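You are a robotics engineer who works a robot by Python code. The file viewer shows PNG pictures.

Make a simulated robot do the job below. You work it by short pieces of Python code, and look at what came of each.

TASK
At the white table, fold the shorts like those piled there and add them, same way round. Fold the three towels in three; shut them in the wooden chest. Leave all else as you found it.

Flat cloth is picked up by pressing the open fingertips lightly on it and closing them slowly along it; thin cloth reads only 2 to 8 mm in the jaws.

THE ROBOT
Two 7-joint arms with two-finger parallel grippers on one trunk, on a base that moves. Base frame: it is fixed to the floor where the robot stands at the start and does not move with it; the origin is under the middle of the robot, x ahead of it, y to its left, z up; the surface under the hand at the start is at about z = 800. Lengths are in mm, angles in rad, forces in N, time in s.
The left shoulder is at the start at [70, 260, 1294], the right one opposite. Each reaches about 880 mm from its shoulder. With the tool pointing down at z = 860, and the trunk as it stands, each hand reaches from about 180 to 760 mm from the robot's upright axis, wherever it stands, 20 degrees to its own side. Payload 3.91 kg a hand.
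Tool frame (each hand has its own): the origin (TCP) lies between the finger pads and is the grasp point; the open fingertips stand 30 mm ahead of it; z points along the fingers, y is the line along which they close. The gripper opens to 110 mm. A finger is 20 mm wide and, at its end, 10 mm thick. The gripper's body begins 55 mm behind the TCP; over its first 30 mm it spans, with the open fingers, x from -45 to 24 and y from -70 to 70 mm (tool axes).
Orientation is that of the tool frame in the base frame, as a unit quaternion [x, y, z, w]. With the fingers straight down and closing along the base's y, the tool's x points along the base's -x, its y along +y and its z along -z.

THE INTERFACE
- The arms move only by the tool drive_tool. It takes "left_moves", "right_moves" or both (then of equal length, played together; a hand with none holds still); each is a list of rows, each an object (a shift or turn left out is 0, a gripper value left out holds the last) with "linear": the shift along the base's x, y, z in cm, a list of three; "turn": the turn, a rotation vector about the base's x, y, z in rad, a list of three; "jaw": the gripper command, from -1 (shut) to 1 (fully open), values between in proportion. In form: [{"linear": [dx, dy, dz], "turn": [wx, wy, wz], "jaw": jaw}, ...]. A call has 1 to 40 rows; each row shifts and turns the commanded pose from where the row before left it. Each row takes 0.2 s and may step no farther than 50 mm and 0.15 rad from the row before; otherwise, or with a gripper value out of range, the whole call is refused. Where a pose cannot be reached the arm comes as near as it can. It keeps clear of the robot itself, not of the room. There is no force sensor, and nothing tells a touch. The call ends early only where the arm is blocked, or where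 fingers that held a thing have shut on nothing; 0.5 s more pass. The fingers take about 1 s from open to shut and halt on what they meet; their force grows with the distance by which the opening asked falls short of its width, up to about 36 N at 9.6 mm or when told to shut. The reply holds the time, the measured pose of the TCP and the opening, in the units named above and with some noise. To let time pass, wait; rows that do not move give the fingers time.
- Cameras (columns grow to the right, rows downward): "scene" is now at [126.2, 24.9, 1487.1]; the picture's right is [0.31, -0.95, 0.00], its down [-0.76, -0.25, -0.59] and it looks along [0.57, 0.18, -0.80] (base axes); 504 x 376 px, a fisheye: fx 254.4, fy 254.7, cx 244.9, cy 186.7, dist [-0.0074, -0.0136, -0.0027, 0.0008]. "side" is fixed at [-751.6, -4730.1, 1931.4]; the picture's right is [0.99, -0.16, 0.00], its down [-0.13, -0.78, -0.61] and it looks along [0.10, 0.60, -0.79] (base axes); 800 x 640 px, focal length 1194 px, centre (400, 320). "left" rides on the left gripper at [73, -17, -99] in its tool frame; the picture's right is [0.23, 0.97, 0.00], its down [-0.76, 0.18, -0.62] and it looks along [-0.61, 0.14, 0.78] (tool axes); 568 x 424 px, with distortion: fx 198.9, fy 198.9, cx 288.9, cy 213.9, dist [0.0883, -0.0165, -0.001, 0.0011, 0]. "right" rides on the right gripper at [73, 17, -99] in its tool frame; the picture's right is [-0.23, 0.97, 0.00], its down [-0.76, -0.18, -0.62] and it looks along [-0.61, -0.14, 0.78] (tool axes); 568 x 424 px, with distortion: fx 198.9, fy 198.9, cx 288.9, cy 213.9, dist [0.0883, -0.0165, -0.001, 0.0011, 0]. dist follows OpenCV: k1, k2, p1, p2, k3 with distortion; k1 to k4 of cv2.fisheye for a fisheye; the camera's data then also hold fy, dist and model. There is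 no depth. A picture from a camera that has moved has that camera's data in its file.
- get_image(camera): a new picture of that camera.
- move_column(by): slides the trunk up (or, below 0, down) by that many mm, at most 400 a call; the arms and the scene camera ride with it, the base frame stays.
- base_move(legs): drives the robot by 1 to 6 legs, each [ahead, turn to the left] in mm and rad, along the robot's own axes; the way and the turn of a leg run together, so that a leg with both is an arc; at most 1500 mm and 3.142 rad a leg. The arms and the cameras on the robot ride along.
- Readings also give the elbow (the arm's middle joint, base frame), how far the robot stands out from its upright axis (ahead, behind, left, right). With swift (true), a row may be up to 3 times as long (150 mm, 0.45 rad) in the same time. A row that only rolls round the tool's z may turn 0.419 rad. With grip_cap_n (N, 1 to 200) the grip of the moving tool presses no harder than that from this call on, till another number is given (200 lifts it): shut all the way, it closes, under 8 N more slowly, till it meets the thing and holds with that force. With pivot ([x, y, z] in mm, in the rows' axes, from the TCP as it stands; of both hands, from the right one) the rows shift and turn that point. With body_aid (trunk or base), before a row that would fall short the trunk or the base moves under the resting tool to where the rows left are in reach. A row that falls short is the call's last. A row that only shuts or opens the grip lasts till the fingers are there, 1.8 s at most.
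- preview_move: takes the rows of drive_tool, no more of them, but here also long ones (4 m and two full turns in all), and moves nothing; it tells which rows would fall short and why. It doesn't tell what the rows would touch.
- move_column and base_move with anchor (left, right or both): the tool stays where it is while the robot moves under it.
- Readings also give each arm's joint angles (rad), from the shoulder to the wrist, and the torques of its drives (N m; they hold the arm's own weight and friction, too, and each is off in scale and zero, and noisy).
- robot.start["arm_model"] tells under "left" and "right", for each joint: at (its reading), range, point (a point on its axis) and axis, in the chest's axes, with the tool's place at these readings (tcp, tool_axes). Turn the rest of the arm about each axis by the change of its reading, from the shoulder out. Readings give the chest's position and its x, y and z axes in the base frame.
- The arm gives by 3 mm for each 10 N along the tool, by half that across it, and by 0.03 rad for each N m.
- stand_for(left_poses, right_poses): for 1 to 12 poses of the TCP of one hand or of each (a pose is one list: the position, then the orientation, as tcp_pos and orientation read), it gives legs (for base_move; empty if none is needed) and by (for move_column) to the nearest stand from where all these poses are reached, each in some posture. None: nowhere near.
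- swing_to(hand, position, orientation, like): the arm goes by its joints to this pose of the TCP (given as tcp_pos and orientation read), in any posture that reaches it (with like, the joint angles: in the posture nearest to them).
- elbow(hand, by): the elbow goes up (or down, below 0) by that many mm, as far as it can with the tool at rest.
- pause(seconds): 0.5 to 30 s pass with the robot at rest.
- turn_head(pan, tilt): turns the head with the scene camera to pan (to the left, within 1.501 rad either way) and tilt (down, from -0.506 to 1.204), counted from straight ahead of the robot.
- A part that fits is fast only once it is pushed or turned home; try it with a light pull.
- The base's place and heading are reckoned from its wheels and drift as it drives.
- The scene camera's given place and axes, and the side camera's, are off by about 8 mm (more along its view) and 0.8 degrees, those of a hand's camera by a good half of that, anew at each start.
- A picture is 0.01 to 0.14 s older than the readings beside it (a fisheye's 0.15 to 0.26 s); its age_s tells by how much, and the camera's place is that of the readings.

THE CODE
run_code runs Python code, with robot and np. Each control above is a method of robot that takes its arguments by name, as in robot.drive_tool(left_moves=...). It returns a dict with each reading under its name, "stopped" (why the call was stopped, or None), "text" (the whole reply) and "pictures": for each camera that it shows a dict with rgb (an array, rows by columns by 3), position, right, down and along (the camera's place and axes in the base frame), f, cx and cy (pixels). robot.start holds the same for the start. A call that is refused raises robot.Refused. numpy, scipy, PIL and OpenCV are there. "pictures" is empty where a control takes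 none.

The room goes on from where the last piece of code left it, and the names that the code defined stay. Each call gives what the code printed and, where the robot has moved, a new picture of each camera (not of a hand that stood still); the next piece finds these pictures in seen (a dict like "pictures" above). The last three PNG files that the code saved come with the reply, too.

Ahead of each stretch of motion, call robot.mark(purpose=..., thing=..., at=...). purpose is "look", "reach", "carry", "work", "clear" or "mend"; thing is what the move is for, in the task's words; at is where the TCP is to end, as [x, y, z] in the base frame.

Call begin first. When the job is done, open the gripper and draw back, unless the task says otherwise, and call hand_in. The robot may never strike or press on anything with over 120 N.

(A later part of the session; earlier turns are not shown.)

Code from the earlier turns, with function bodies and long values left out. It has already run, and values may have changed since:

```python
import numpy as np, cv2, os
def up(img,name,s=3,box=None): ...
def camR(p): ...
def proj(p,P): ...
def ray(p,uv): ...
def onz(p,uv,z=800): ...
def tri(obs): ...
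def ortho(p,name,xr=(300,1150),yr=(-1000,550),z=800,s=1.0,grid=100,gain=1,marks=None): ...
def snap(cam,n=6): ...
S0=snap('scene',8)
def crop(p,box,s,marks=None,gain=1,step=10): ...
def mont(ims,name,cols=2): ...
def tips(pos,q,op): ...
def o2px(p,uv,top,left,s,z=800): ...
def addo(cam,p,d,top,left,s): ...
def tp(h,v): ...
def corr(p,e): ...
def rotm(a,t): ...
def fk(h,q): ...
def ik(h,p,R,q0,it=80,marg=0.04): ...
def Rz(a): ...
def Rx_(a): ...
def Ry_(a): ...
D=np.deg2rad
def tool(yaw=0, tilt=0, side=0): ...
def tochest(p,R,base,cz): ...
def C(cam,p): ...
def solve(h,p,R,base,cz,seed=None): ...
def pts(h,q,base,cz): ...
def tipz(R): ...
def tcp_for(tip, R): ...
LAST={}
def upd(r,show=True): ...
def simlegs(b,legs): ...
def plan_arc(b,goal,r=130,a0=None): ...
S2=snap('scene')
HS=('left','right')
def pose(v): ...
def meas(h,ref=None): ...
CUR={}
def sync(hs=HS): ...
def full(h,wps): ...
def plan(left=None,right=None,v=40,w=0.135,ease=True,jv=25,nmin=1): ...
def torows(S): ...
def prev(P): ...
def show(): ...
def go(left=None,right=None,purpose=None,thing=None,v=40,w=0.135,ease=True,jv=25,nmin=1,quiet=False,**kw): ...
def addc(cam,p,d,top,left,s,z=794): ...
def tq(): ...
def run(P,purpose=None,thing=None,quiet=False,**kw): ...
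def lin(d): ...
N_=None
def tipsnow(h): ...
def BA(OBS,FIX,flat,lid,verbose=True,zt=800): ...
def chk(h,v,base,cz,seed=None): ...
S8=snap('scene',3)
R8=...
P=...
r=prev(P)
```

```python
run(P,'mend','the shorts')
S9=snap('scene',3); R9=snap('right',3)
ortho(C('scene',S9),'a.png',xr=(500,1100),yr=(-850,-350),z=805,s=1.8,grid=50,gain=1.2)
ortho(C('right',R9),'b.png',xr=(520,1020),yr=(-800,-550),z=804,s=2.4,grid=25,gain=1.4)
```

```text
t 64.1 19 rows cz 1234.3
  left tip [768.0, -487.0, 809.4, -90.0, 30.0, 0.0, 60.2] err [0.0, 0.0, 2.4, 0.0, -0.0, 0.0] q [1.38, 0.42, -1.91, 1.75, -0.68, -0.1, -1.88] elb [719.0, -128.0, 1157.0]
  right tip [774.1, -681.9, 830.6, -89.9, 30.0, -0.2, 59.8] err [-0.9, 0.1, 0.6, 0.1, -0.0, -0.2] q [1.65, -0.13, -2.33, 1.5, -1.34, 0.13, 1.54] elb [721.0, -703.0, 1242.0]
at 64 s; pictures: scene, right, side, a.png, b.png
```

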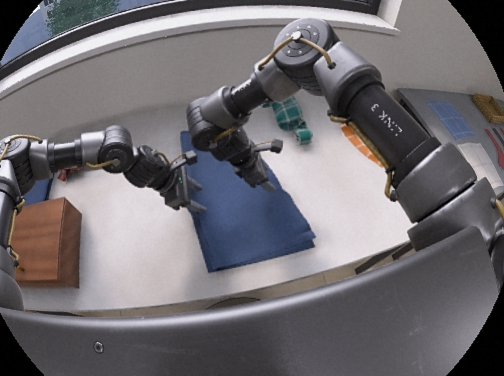

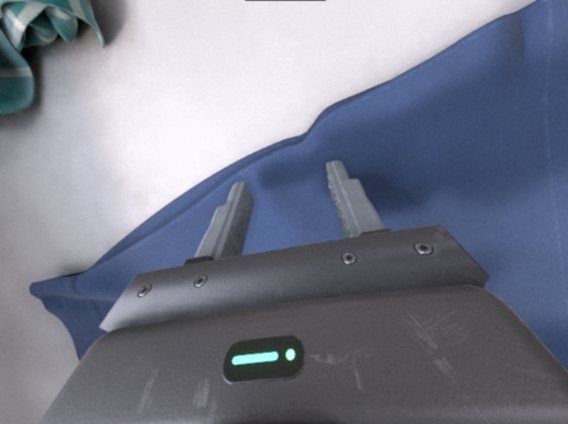

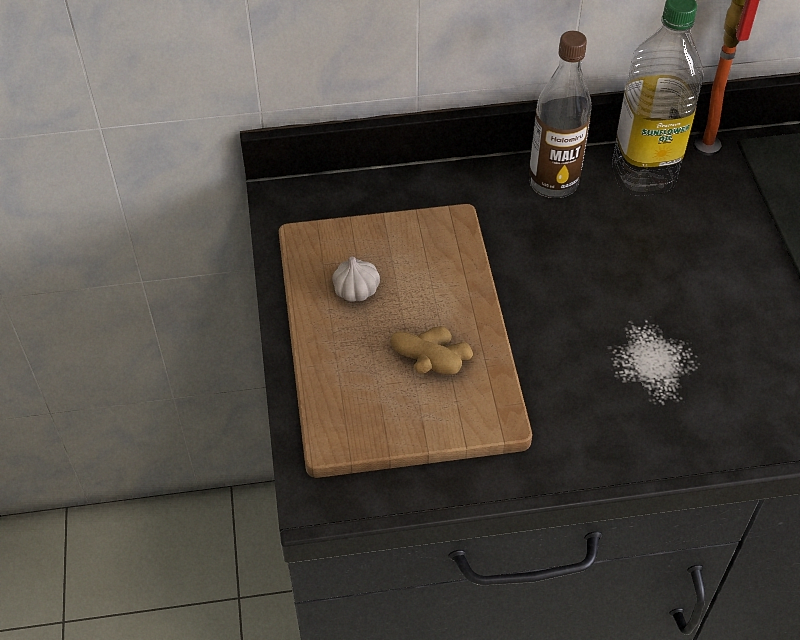

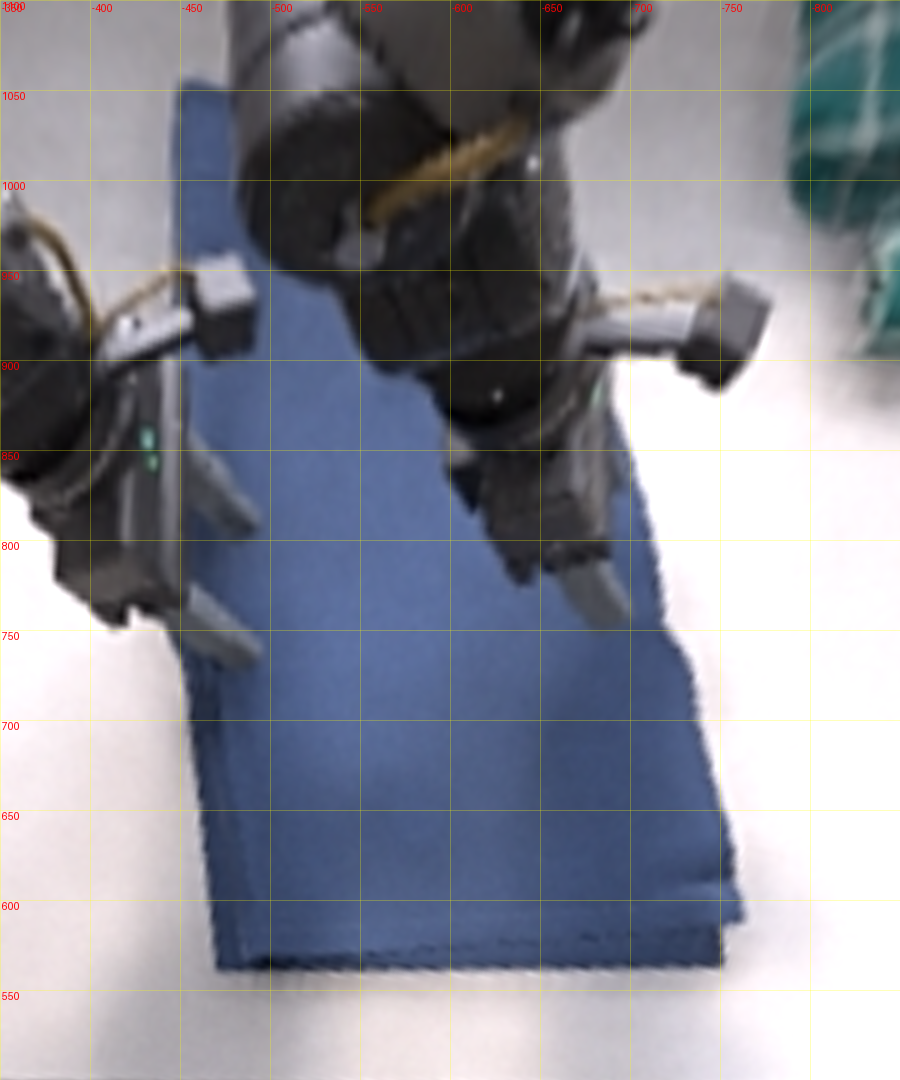

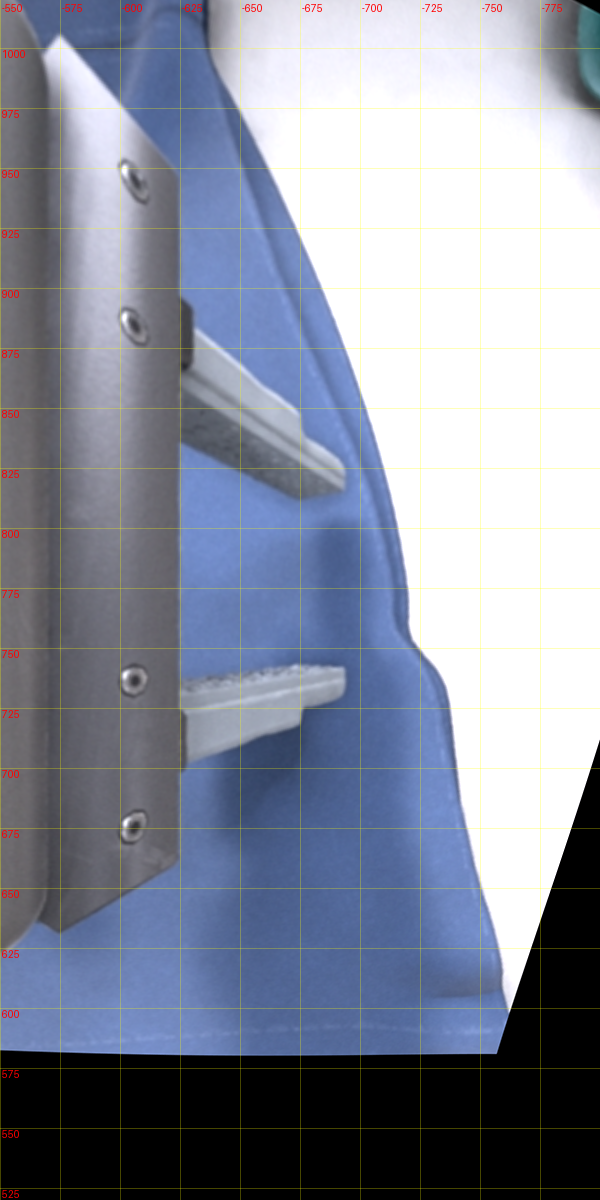

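```python
go(right=[(770,-688,807)],v=12,purpose='reach',thing='the shorts')
def close(hs,n=8,dz=-0.8,hold=3,thing='the shorts',**kw):
    d={}
    for h in hs:
        c=CUR[h]; W=[]
        for i in range(1,n+1): W.append((c[0],c[1],c[2]+dz*i/n,N_,N_,N_,c[6]*(1-i/n)))
        for i in range(1,hold+1): W.append((c[0],c[1],c[2]+dz*(1-i/hold),N_,N_,N_,0))
        d[h]=W
    return run(lin(d),'work',thing,**kw)
close(HS,n=9)
R9=snap('right',2); L9=snap('left',2)
mont([crop(R9,(170,70,400,260),3.5,gain=1.5,step=0),crop(L9,(170,70,400,260),3.5,gain=1.7,step=0)],'a.png')
```

```text
t 65.4 4 rows cz 1234.4
  left tip [768.0, -487.0, 809.5, -90.0, 30.2, 0.0, 60.2] err [0.0, 0.0, 2.5, 0.0, 0.2, 0.0] q [1.38, 0.42, -1.91, 1.74, -0.68, -0.1, -1.88] elb [719.0, -128.0, 1156.0]
  right tip [770.5, -687.5, 809.2, -89.8, 30.1, 0.0, 59.8] err [0.5, 0.5, 2.2, 0.2, 0.1, 0.0] q [1.6, -0.13, -2.35, 1.48, -1.32, 0.09, 1.54] elb [721.0, -705.0, 1225.0]
t 74.4 12 rows cz 1234.3
  left tip [767.3, -487.8, 809.5, -89.7, 30.4, 0.2, 8.0] err [-0.7, -0.8, 2.5, 0.3, 0.4, 0.2] q [1.38, 0.42, -1.91, 1.75, -0.67, -0.11, -1.88] elb [719.0, -127.0, 1155.0]
  right tip [770.1, -687.2, 809.8, -90.0, 30.2, 0.1, 9.1] err [0.1, 0.8, 2.8, 0.0, 0.2, 0.1] q [1.6, -0.13, -2.34, 1.48, -1.33, 0.09, 1.54] elb [721.0, -705.0, 1225.0]
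at 74 s; pictures: scene, right, left, side, a.png
```

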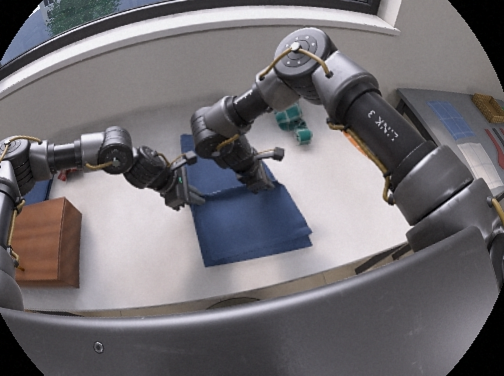

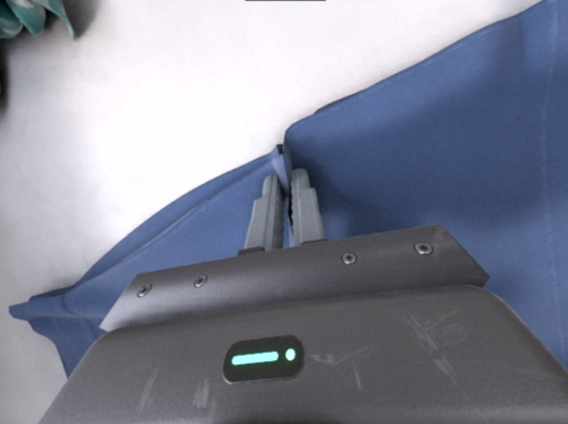

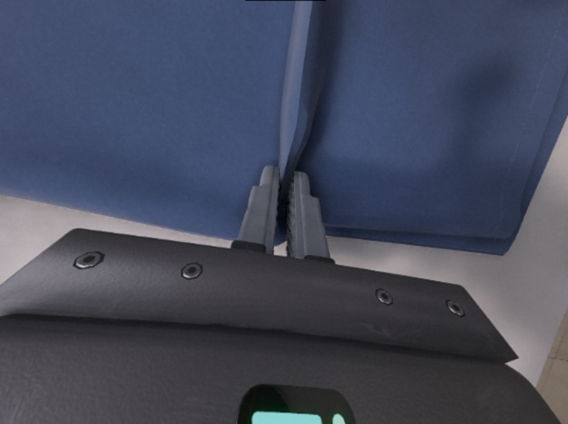

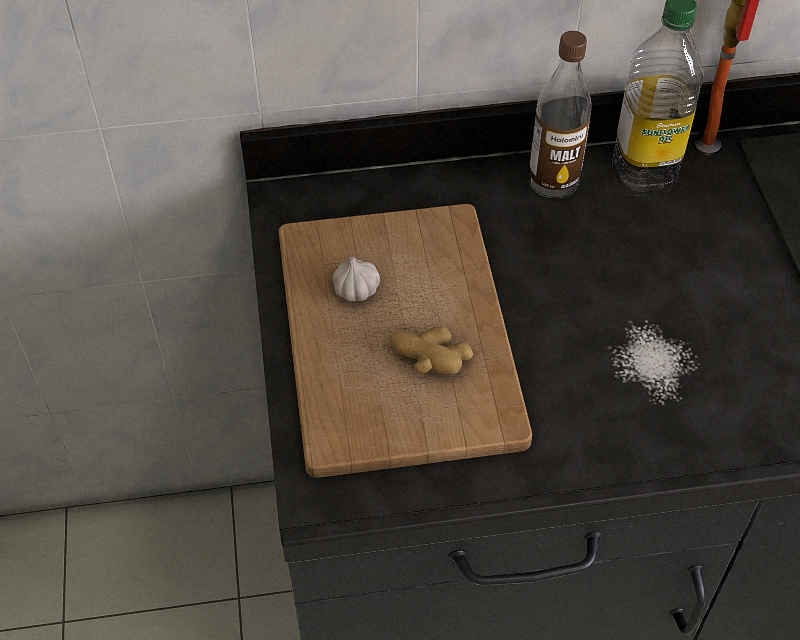

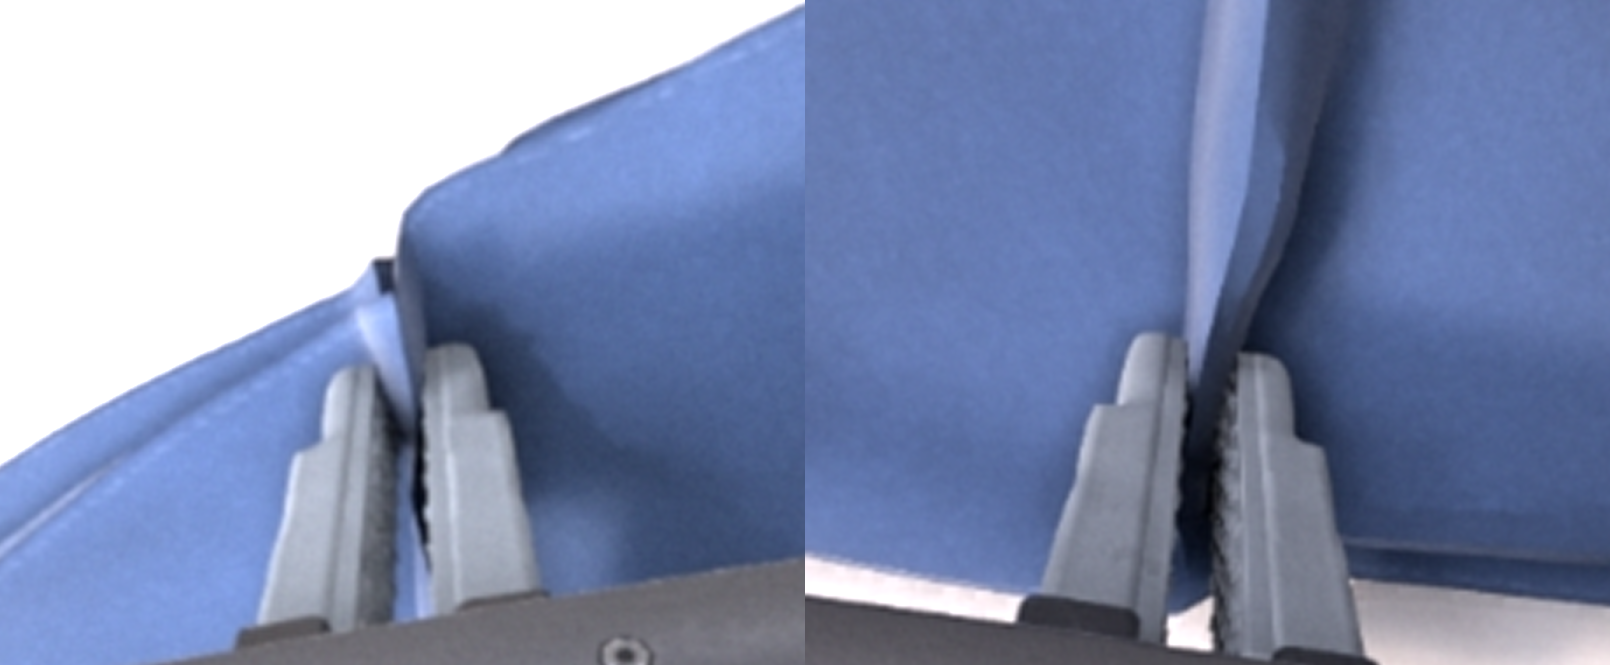

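```python
print('sill',tri([(C('scene',S0),(229.3,26)),(C('scene',S2),(51.3,59.7))]))
print('wood table corner',[np.round(onz(C('scene',S0),(124,180),z)[0]) for z in(750,800)])
for hd,bx,by in[(12,350,80),(15,350,55),(18,345,35)]:
    base=(bx,by,D(hd)); print(base[:2],hd,[(lambda c:(c[0],c[1][1],c[1][3]))(chk(h,v,base,1294)) for h,v in[('right',(1107,360,1085,0,32,30)),('left',(912,97,838,0,30,15)),('left',(912,97,838,0,30,28)),('right',(1107,97,838,0,32,28))]])
robot.mark(purpose='carry',thing='the shorts',at=[768,-472,895])
upd(robot.move_column(by=60),False); sync()
for h in HS: CUR[h][6]=0
go(left=[(768,-487,1110,-90,30,0)],right=[(770,-687,1110,-90,30,0)],v=28,purpose='carry',thing='the shorts')
S9=snap('scene',2); up(S9['rgb'],'a.png',5,(120,60,360,300))
```

```text
sill (array([1244.17632415,  466.3509001 , 1107.22103751]), [2.6, 2.6])
wood table corner [array([513., 646., 750.]), array([487., 603., 800.])]
(350, 80) 12 [(5, -0.36, 0.25), (0, -0.36, 0.96), (0, -0.36, 0.89), (0, 0.36, 1.09)]
(350, 55) 15 [(3, -0.36, 0.48), (0, -0.36, 0.99), (0, -0.36, 0.89), (0, 0.39, 1.12)]
(345, 35) 18 [(2, -0.36, 0.46), (0, -0.36, 0.97), (0, -0.36, 0.89), (0, 0.42, 1.13)]
t 79.1 11 rows cz 1293.2
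  left tip [768.2, -486.8, 1109.7, -90.1, 30.1, 0.1, 7.7] err [0.2, 0.2, -0.3, -0.1, 0.1, 0.1] q [1.83, 0.48, -1.7, 1.98, -0.94, 0.2, -1.49] elb [710.0, -108.0, 1381.0]
  right tip [768.7, -686.8, 1110.4, -89.9, 30.0, -0.2, 4.2] err [-1.3, 0.2, 0.4, 0.1, -0.0, -0.2] q [2.21, -0.1, -2.28, 1.78, -1.3, 0.54, 1.52] elb [660.0, -714.0, 1501.0]
at 79 s; pictures: scene, right, left, side, a.png
```

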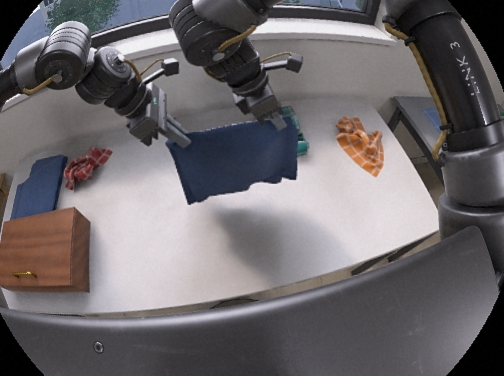

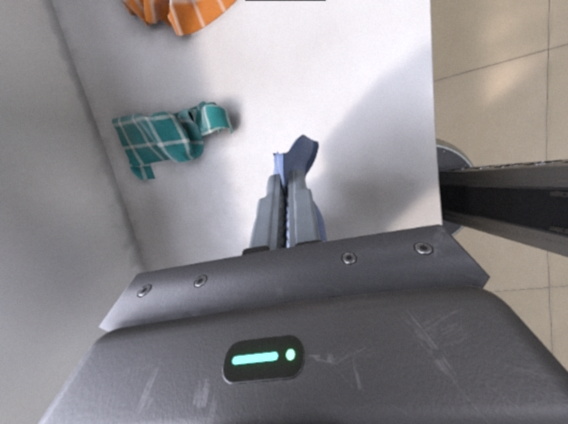

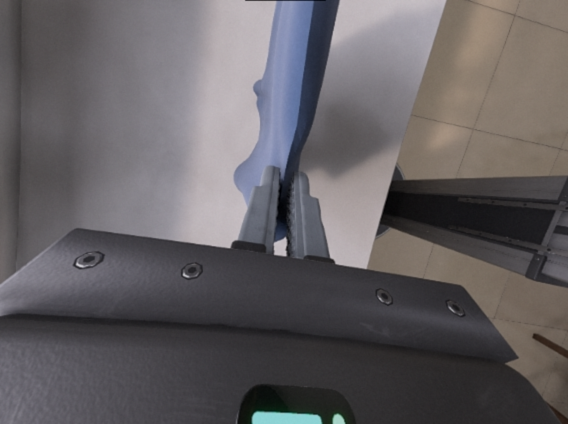

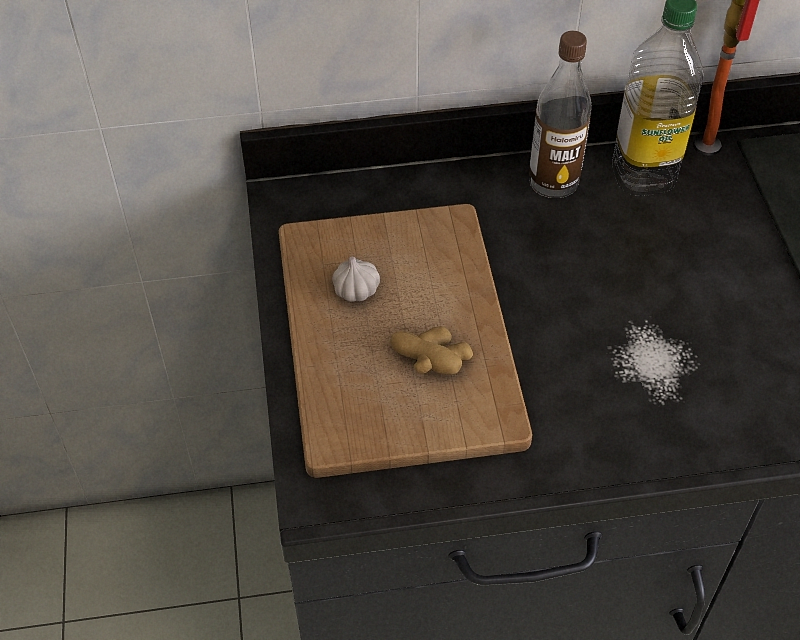

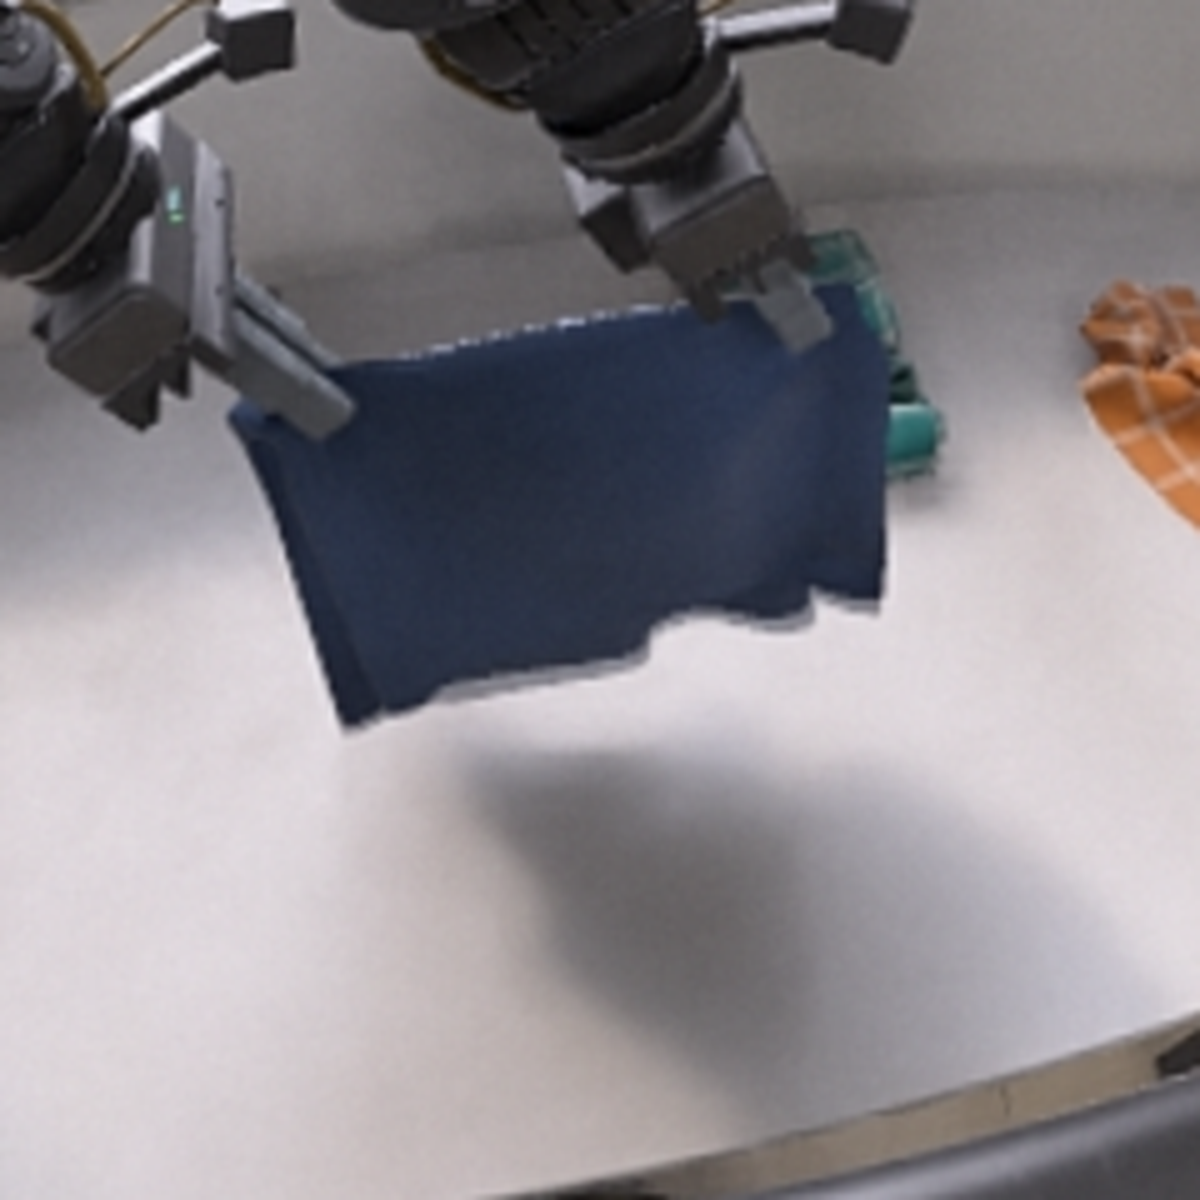

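```python
S9=snap('scene',4); R9=snap('right',3); L9=snap('left',3)
Pp=[[760,-483,931],[760,-757,935],[775,-435,860],[775,-630,860],[770,-435,1135],[770,-718,1135],[760,-470,931]]
crop(S9,(150,100,320,220),8,proj(C('scene',S9),Pp),gain=2.2,step=0).save('a.png')
mont([crop(R9,(230,110,350,260),6,proj(C('right',R9),Pp),gain=1.4,step=0),crop(L9,(200,0,380,260),3.5,proj(C('left',L9),Pp),gain=1.5,step=0)],'b.png')
```

```text
at 82 s; pictures: a.png, b.png
```

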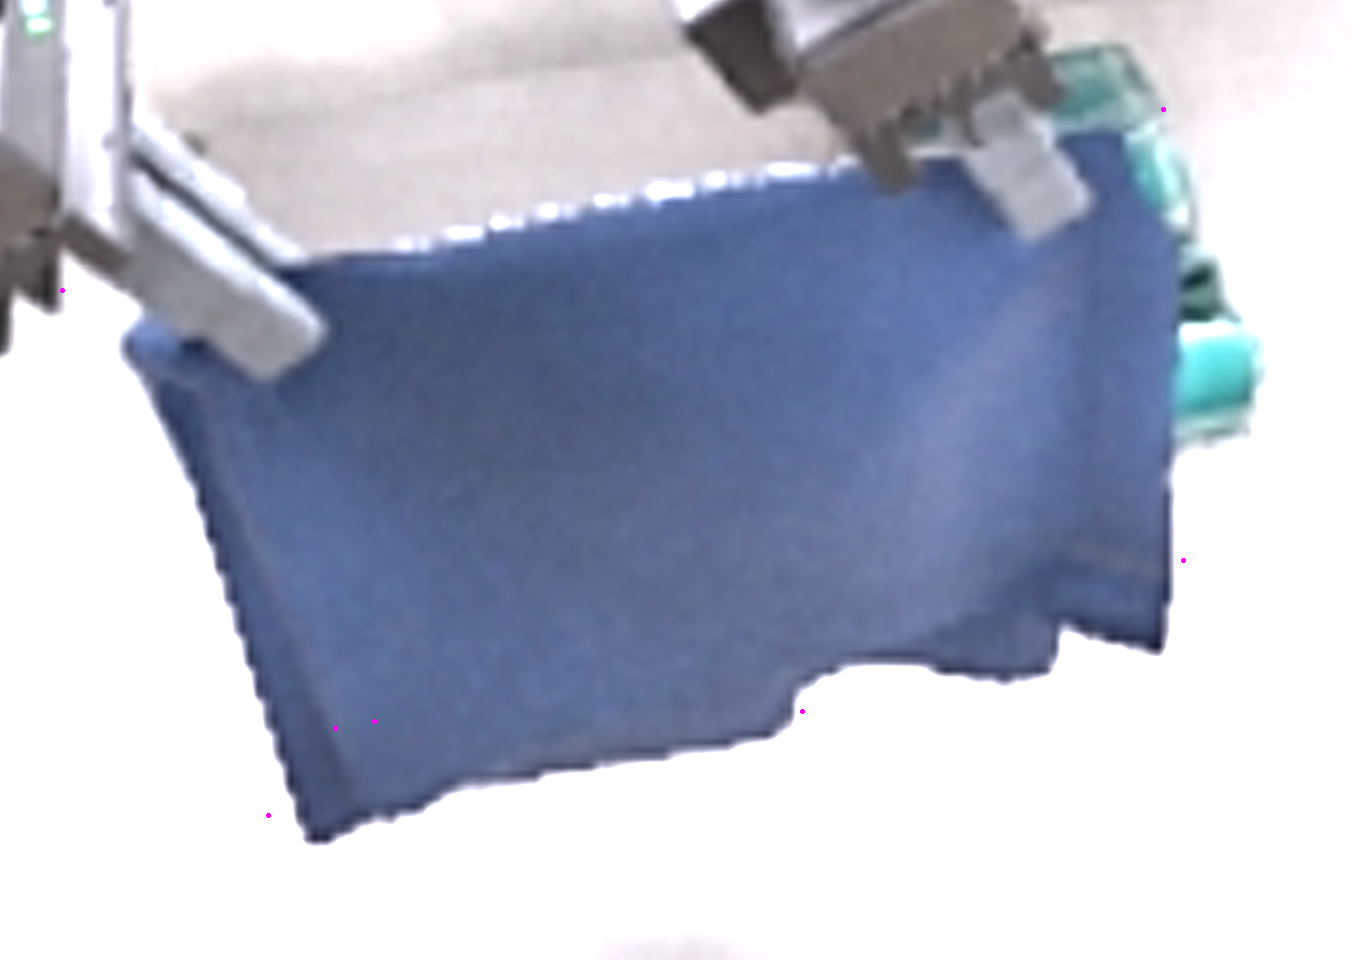

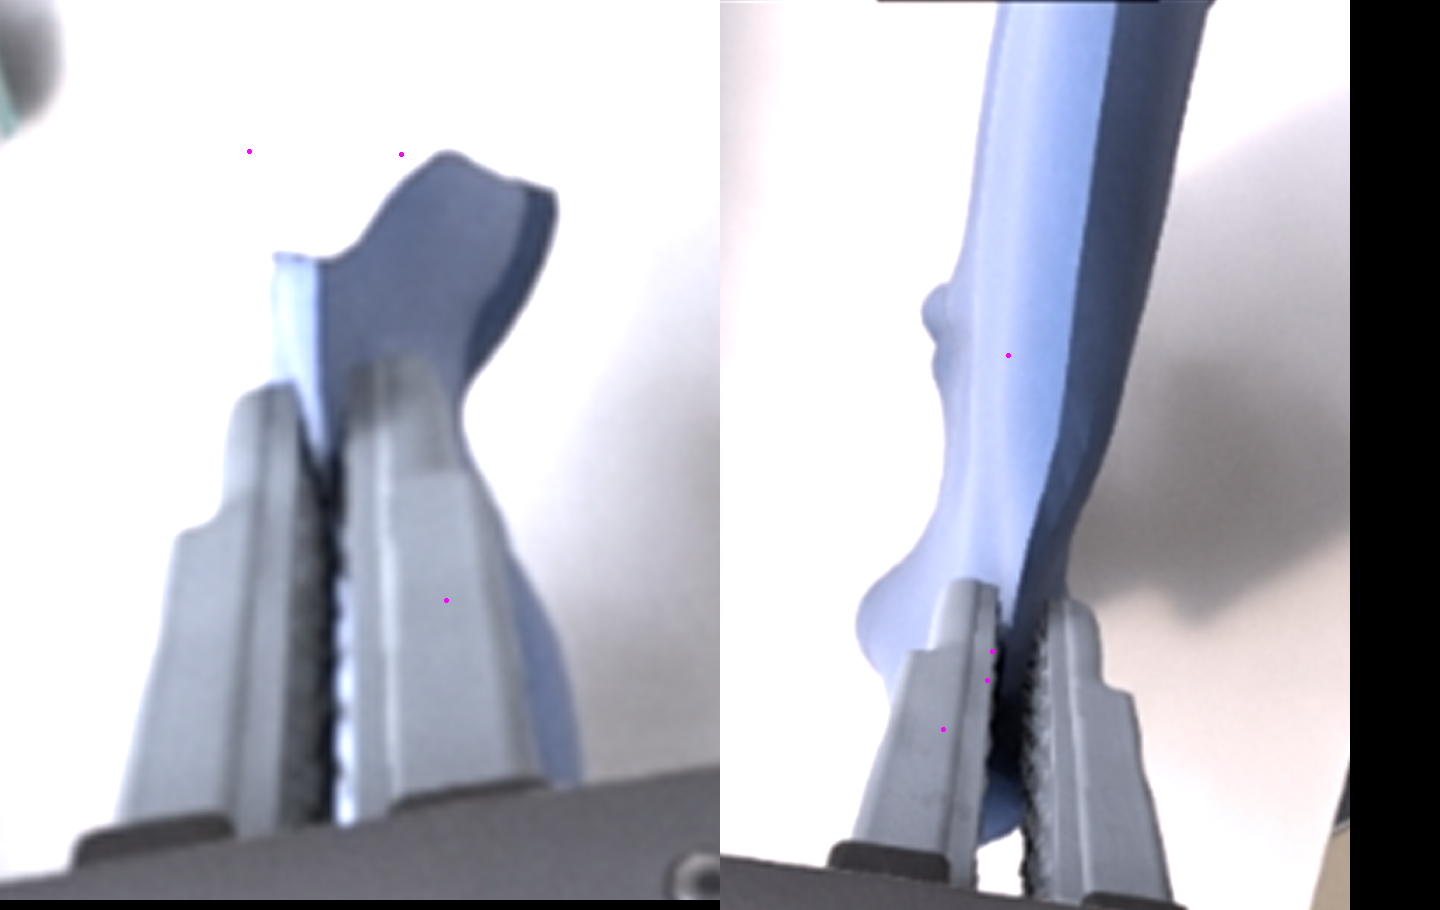

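```python
def pair(c,yaw,half=100,tilt=30,side=0,op=None):
    u=np.array([np.cos(D(yaw)),np.sin(D(yaw)),0])
    return (*(np.array(c)-half*u),yaw,tilt,side,op),(*(np.array(c)+half*u),yaw,tilt,side,op)
W=[pair((768+(886-768)*t,-587+(587-505)*t,1110+115*t),-89.7+73.3*t) for t in np.linspace(0,1,7)[1:]]
P=plan(left=[w[0] for w in W],right=[w[1] for w in W],v=22,w=0.07)
r=prev(P)
if 'every row is in reach' in r['text']:
    run(P,'carry','the shorts')
b=LAST['robot x, y, heading']
legs=plan_arc(b,np.array([352,62,D(15)]),r=60); print(legs)
```

```text
20 rows; every row is in reach
t 86.3 20 rows cz 1293.0
  left tip [790.7, -476.2, 1225.0, -16.8, 29.8, 0.1, 6.6] err [0.6, 0.6, -0.0, -0.4, -0.2, 0.1] q [2.31, 0.2, -1.78, 2.07, -1.2, 0.08, 0.08] elb [651.0, -206.0, 1541.0]
  right tip [979.9, -533.3, 1225.7, -16.5, 29.9, 0.4, 3.8] err [-2.0, -0.1, 0.7, -0.1, -0.1, 0.4] q [2.18, -0.25, -2.2, 0.98, -1.18, 0.4, -0.08] elb [656.0, -654.0, 1484.0]
[[0.0, 1.5706648864669135], [502.9178772966943, 0.0], [76.01192992006585, -1.266865498667764]]
at 86 s; pictures: scene, right, left, side
```

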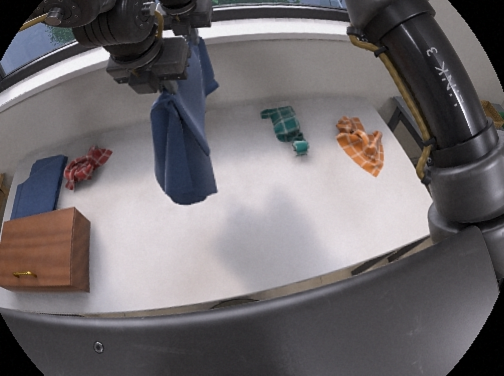

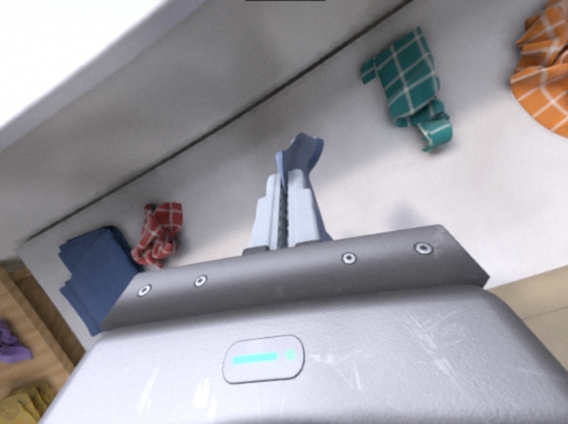

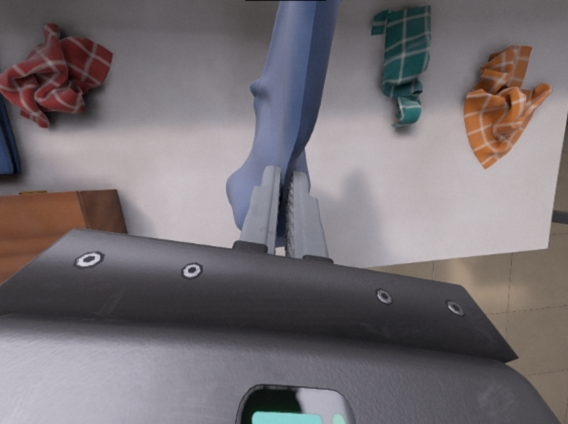

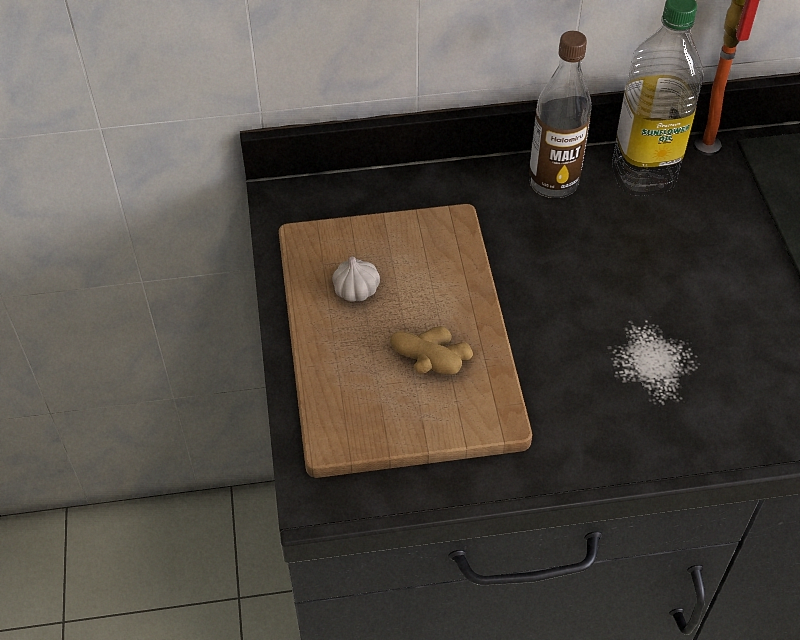

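```python
S10=snap('scene',3); L10=snap('left',2);R10=snap('right',2)
def hang(h,dz,along=0): 
    c=CUR[h]; return np.array([c[0]+along*np.cos(D(c[3])),c[1]+along*np.sin(D(c[3])),c[2]-dz])
Pp=[hang('left',250,-52),hang('left',180,-15),hang('left',0,-52),hang('right',180,70),hang('right',250,-57)]
crop(S10,(120,20,250,220),6,proj(C('scene',S10),Pp),gain=2.0,step=0).save('a.png')
mont([crop(R10,(230,110,350,260),6,gain=1.4,step=0),crop(L10,(200,0,380,260),3.5,gain=1.5,step=0)],'b.png')
r=robot.pause(seconds=0.5); upd(r)
```

```text
t 90.5 stopped None base [286.4, -495.9, -0.042] cz 1293.1
  left [776.7, -471.7, 1250.9] [0.956, -0.142, 0.254, 0.038] op 6.6 q [2.307, 0.202, -1.785, 2.072, -1.196, 0.082, 0.077] elb [651.0, -206.0, 1541.0]
  right [965.8, -529.0, 1251.5] [0.956, -0.139, 0.256, 0.034] op 3.8 q [2.178, -0.253, -2.203, 0.981, -1.175, 0.398, -0.082] elb [656.0, -654.0, 1484.0]
at 91 s; pictures: scene, side, a.png, b.png
```

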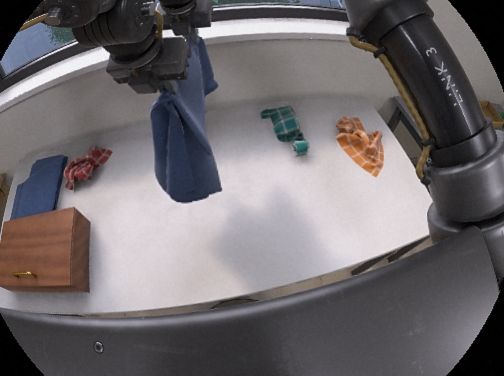

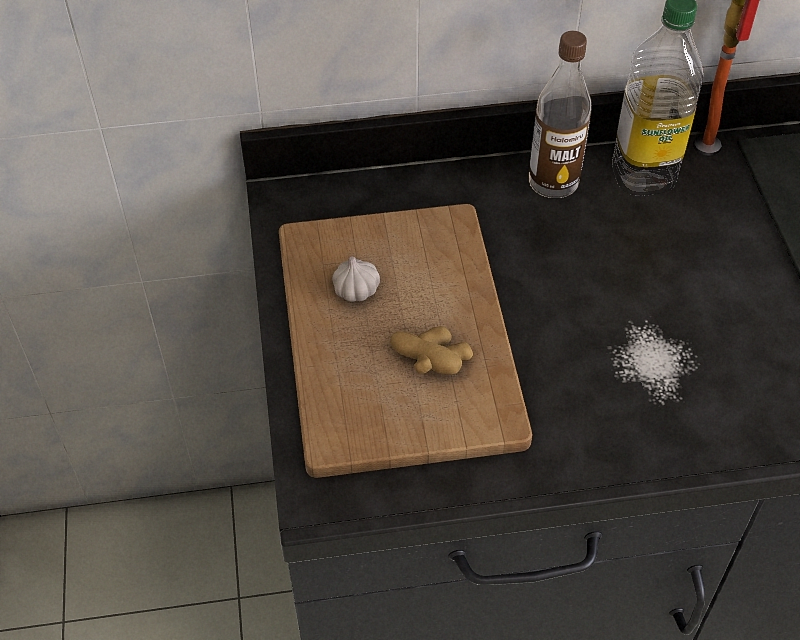

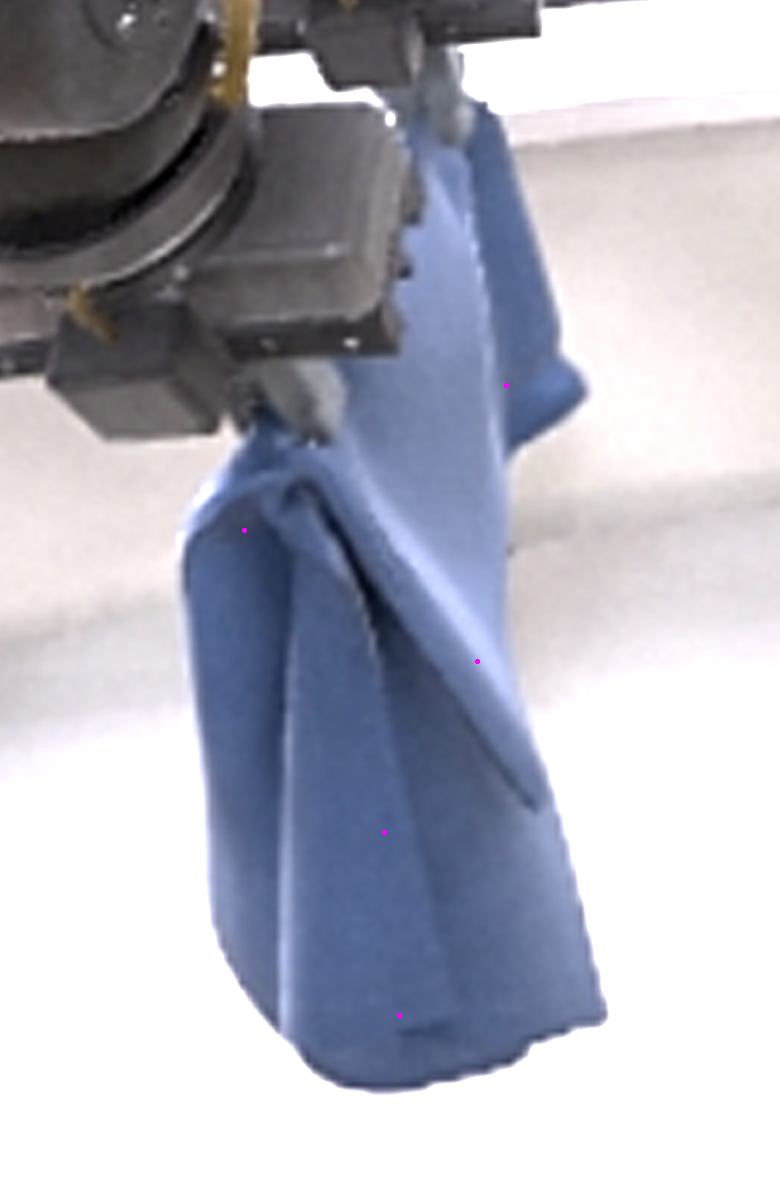

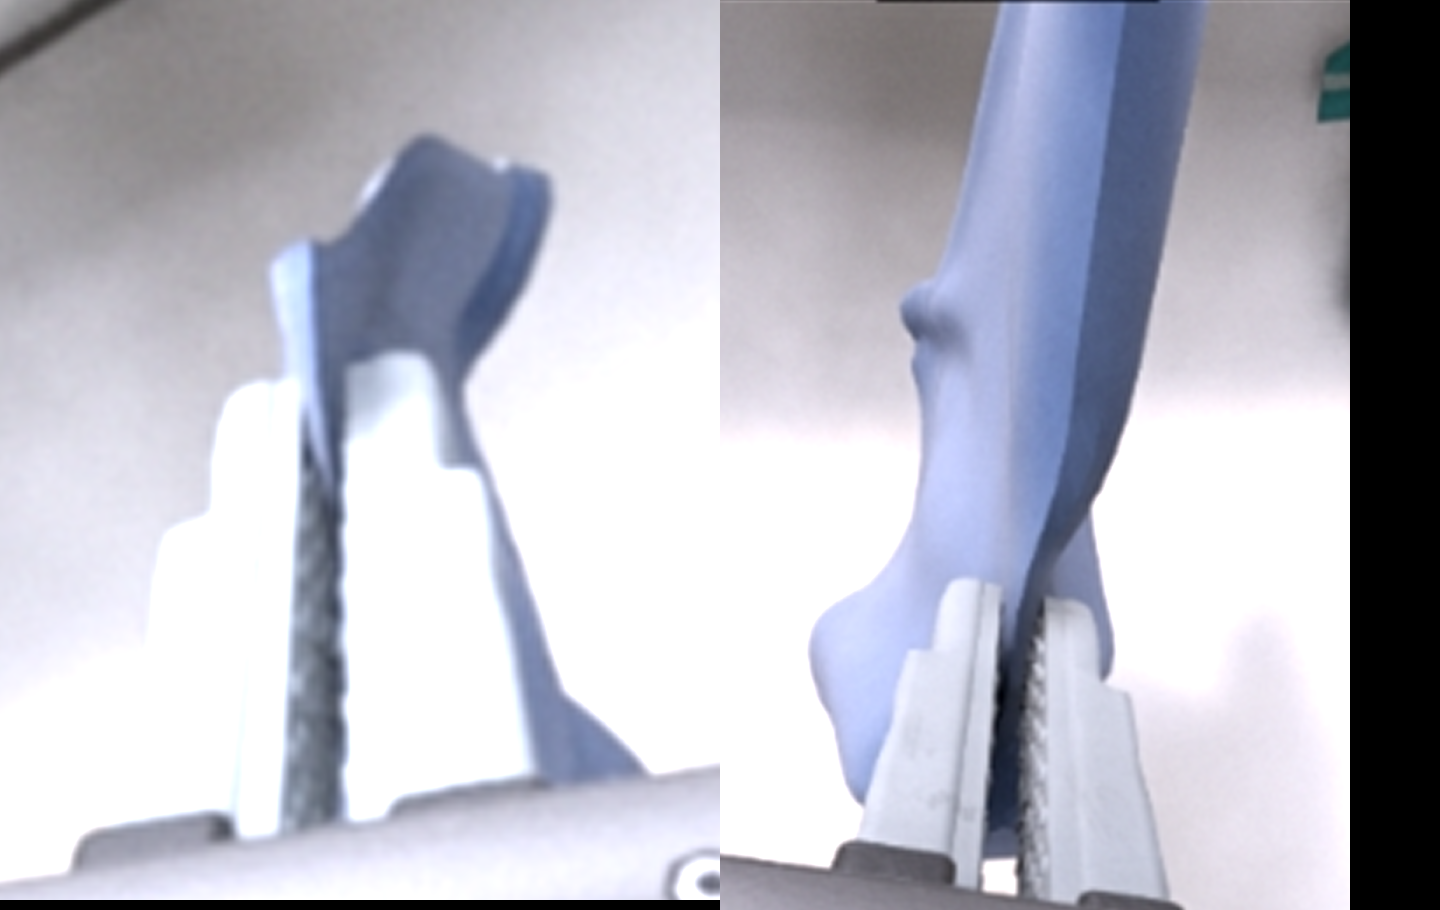

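```python
W=[pair((886+(935-886)*t,-505-47*t,1225-85*t),-16.4-73.6*t) for t in np.linspace(0,1,6)[1:]]
W+=[pair((880,-552,1080),-90,side=5),pair((770,-552,955),-90,side=15),pair((655,-552,832),-90,side=22)]
P=plan(left=[w[0] for w in W],right=[w[1] for w in W],v=30,w=0.1)
r=prev(P)
```

```text
29 rows; right hand would fall short: row 8, 9, 10, 11, 12, 13, 26, 27, 28, 29 (row 8: the arm would meet the other arm; short by 7.0 mm and 0.07 rad; another posture of the arm reaches the last pose; with body_aid the robot looks for a place from which the rows are in reach)
at 91 s; pictures: scene, side
```

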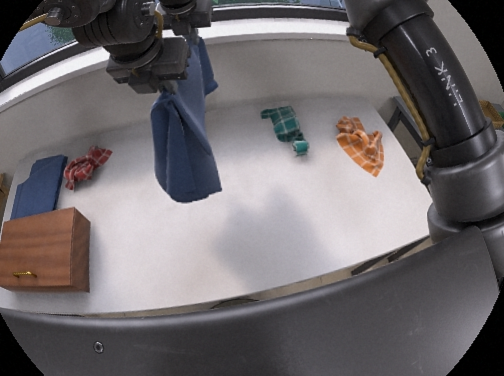

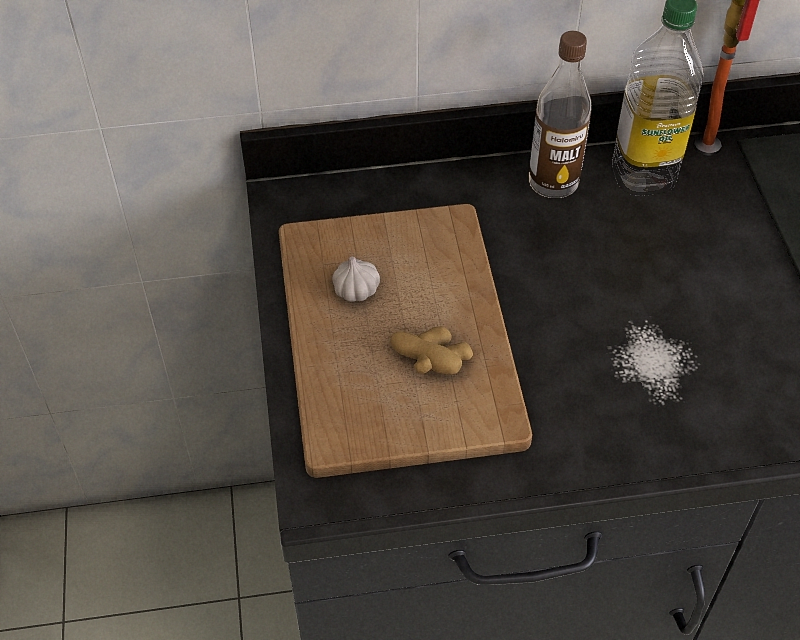

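```python
def pr(c,yaw,tl,tr,side=0,half=100):
    return pair(c,yaw,half,tl,side)[0],pair(c,yaw,half,tr,side)[1]
W=[pr((886+(915-886)*t,-505-85*t,1225-90*t),-16.4-73.6*t,30,30-12*t,8*t) for t in np.linspace(0,1,6)[1:]]
W+=[pr((868,-590,1080),-90,30,16,10),pr((765,-590,955),-90,30,15,12),pr((660,-590,832),-90,30,15,15)]
P=plan(left=[w[0] for w in W],right=[w[1] for w in W],v=30,w=0.1)
r=prev(P)
if 'every row is in reach' in r['text']:
    run(P,'mend','the shorts')
    S11=snap('scene',3); up(S11['rgb'],'a.png',6,(150,100,350,290))
```

```text
28 rows; every row is in reach
t 96.5 28 rows cz 1293.1
  left tip [660.4, -489.5, 832.9, -90.0, 29.9, 14.6, 6.3] err [0.4, 0.5, 0.9, -0.0, -0.1, -0.4] q [1.3, 0.37, -2.19, 2.12, -0.36, -0.77, -1.95] elb [714.0, -140.0, 1181.0]
  right tip [658.5, -690.4, 833.1, -89.9, 15.1, 15.1, 3.8] err [-1.5, -0.4, 1.1, 0.1, 0.1, 0.1] q [1.52, -0.03, -2.38, 2.13, -1.28, -0.54, 2.21] elb [722.0, -741.0, 1251.0]
at 97 s; pictures: scene, right, left, side, a.png
```

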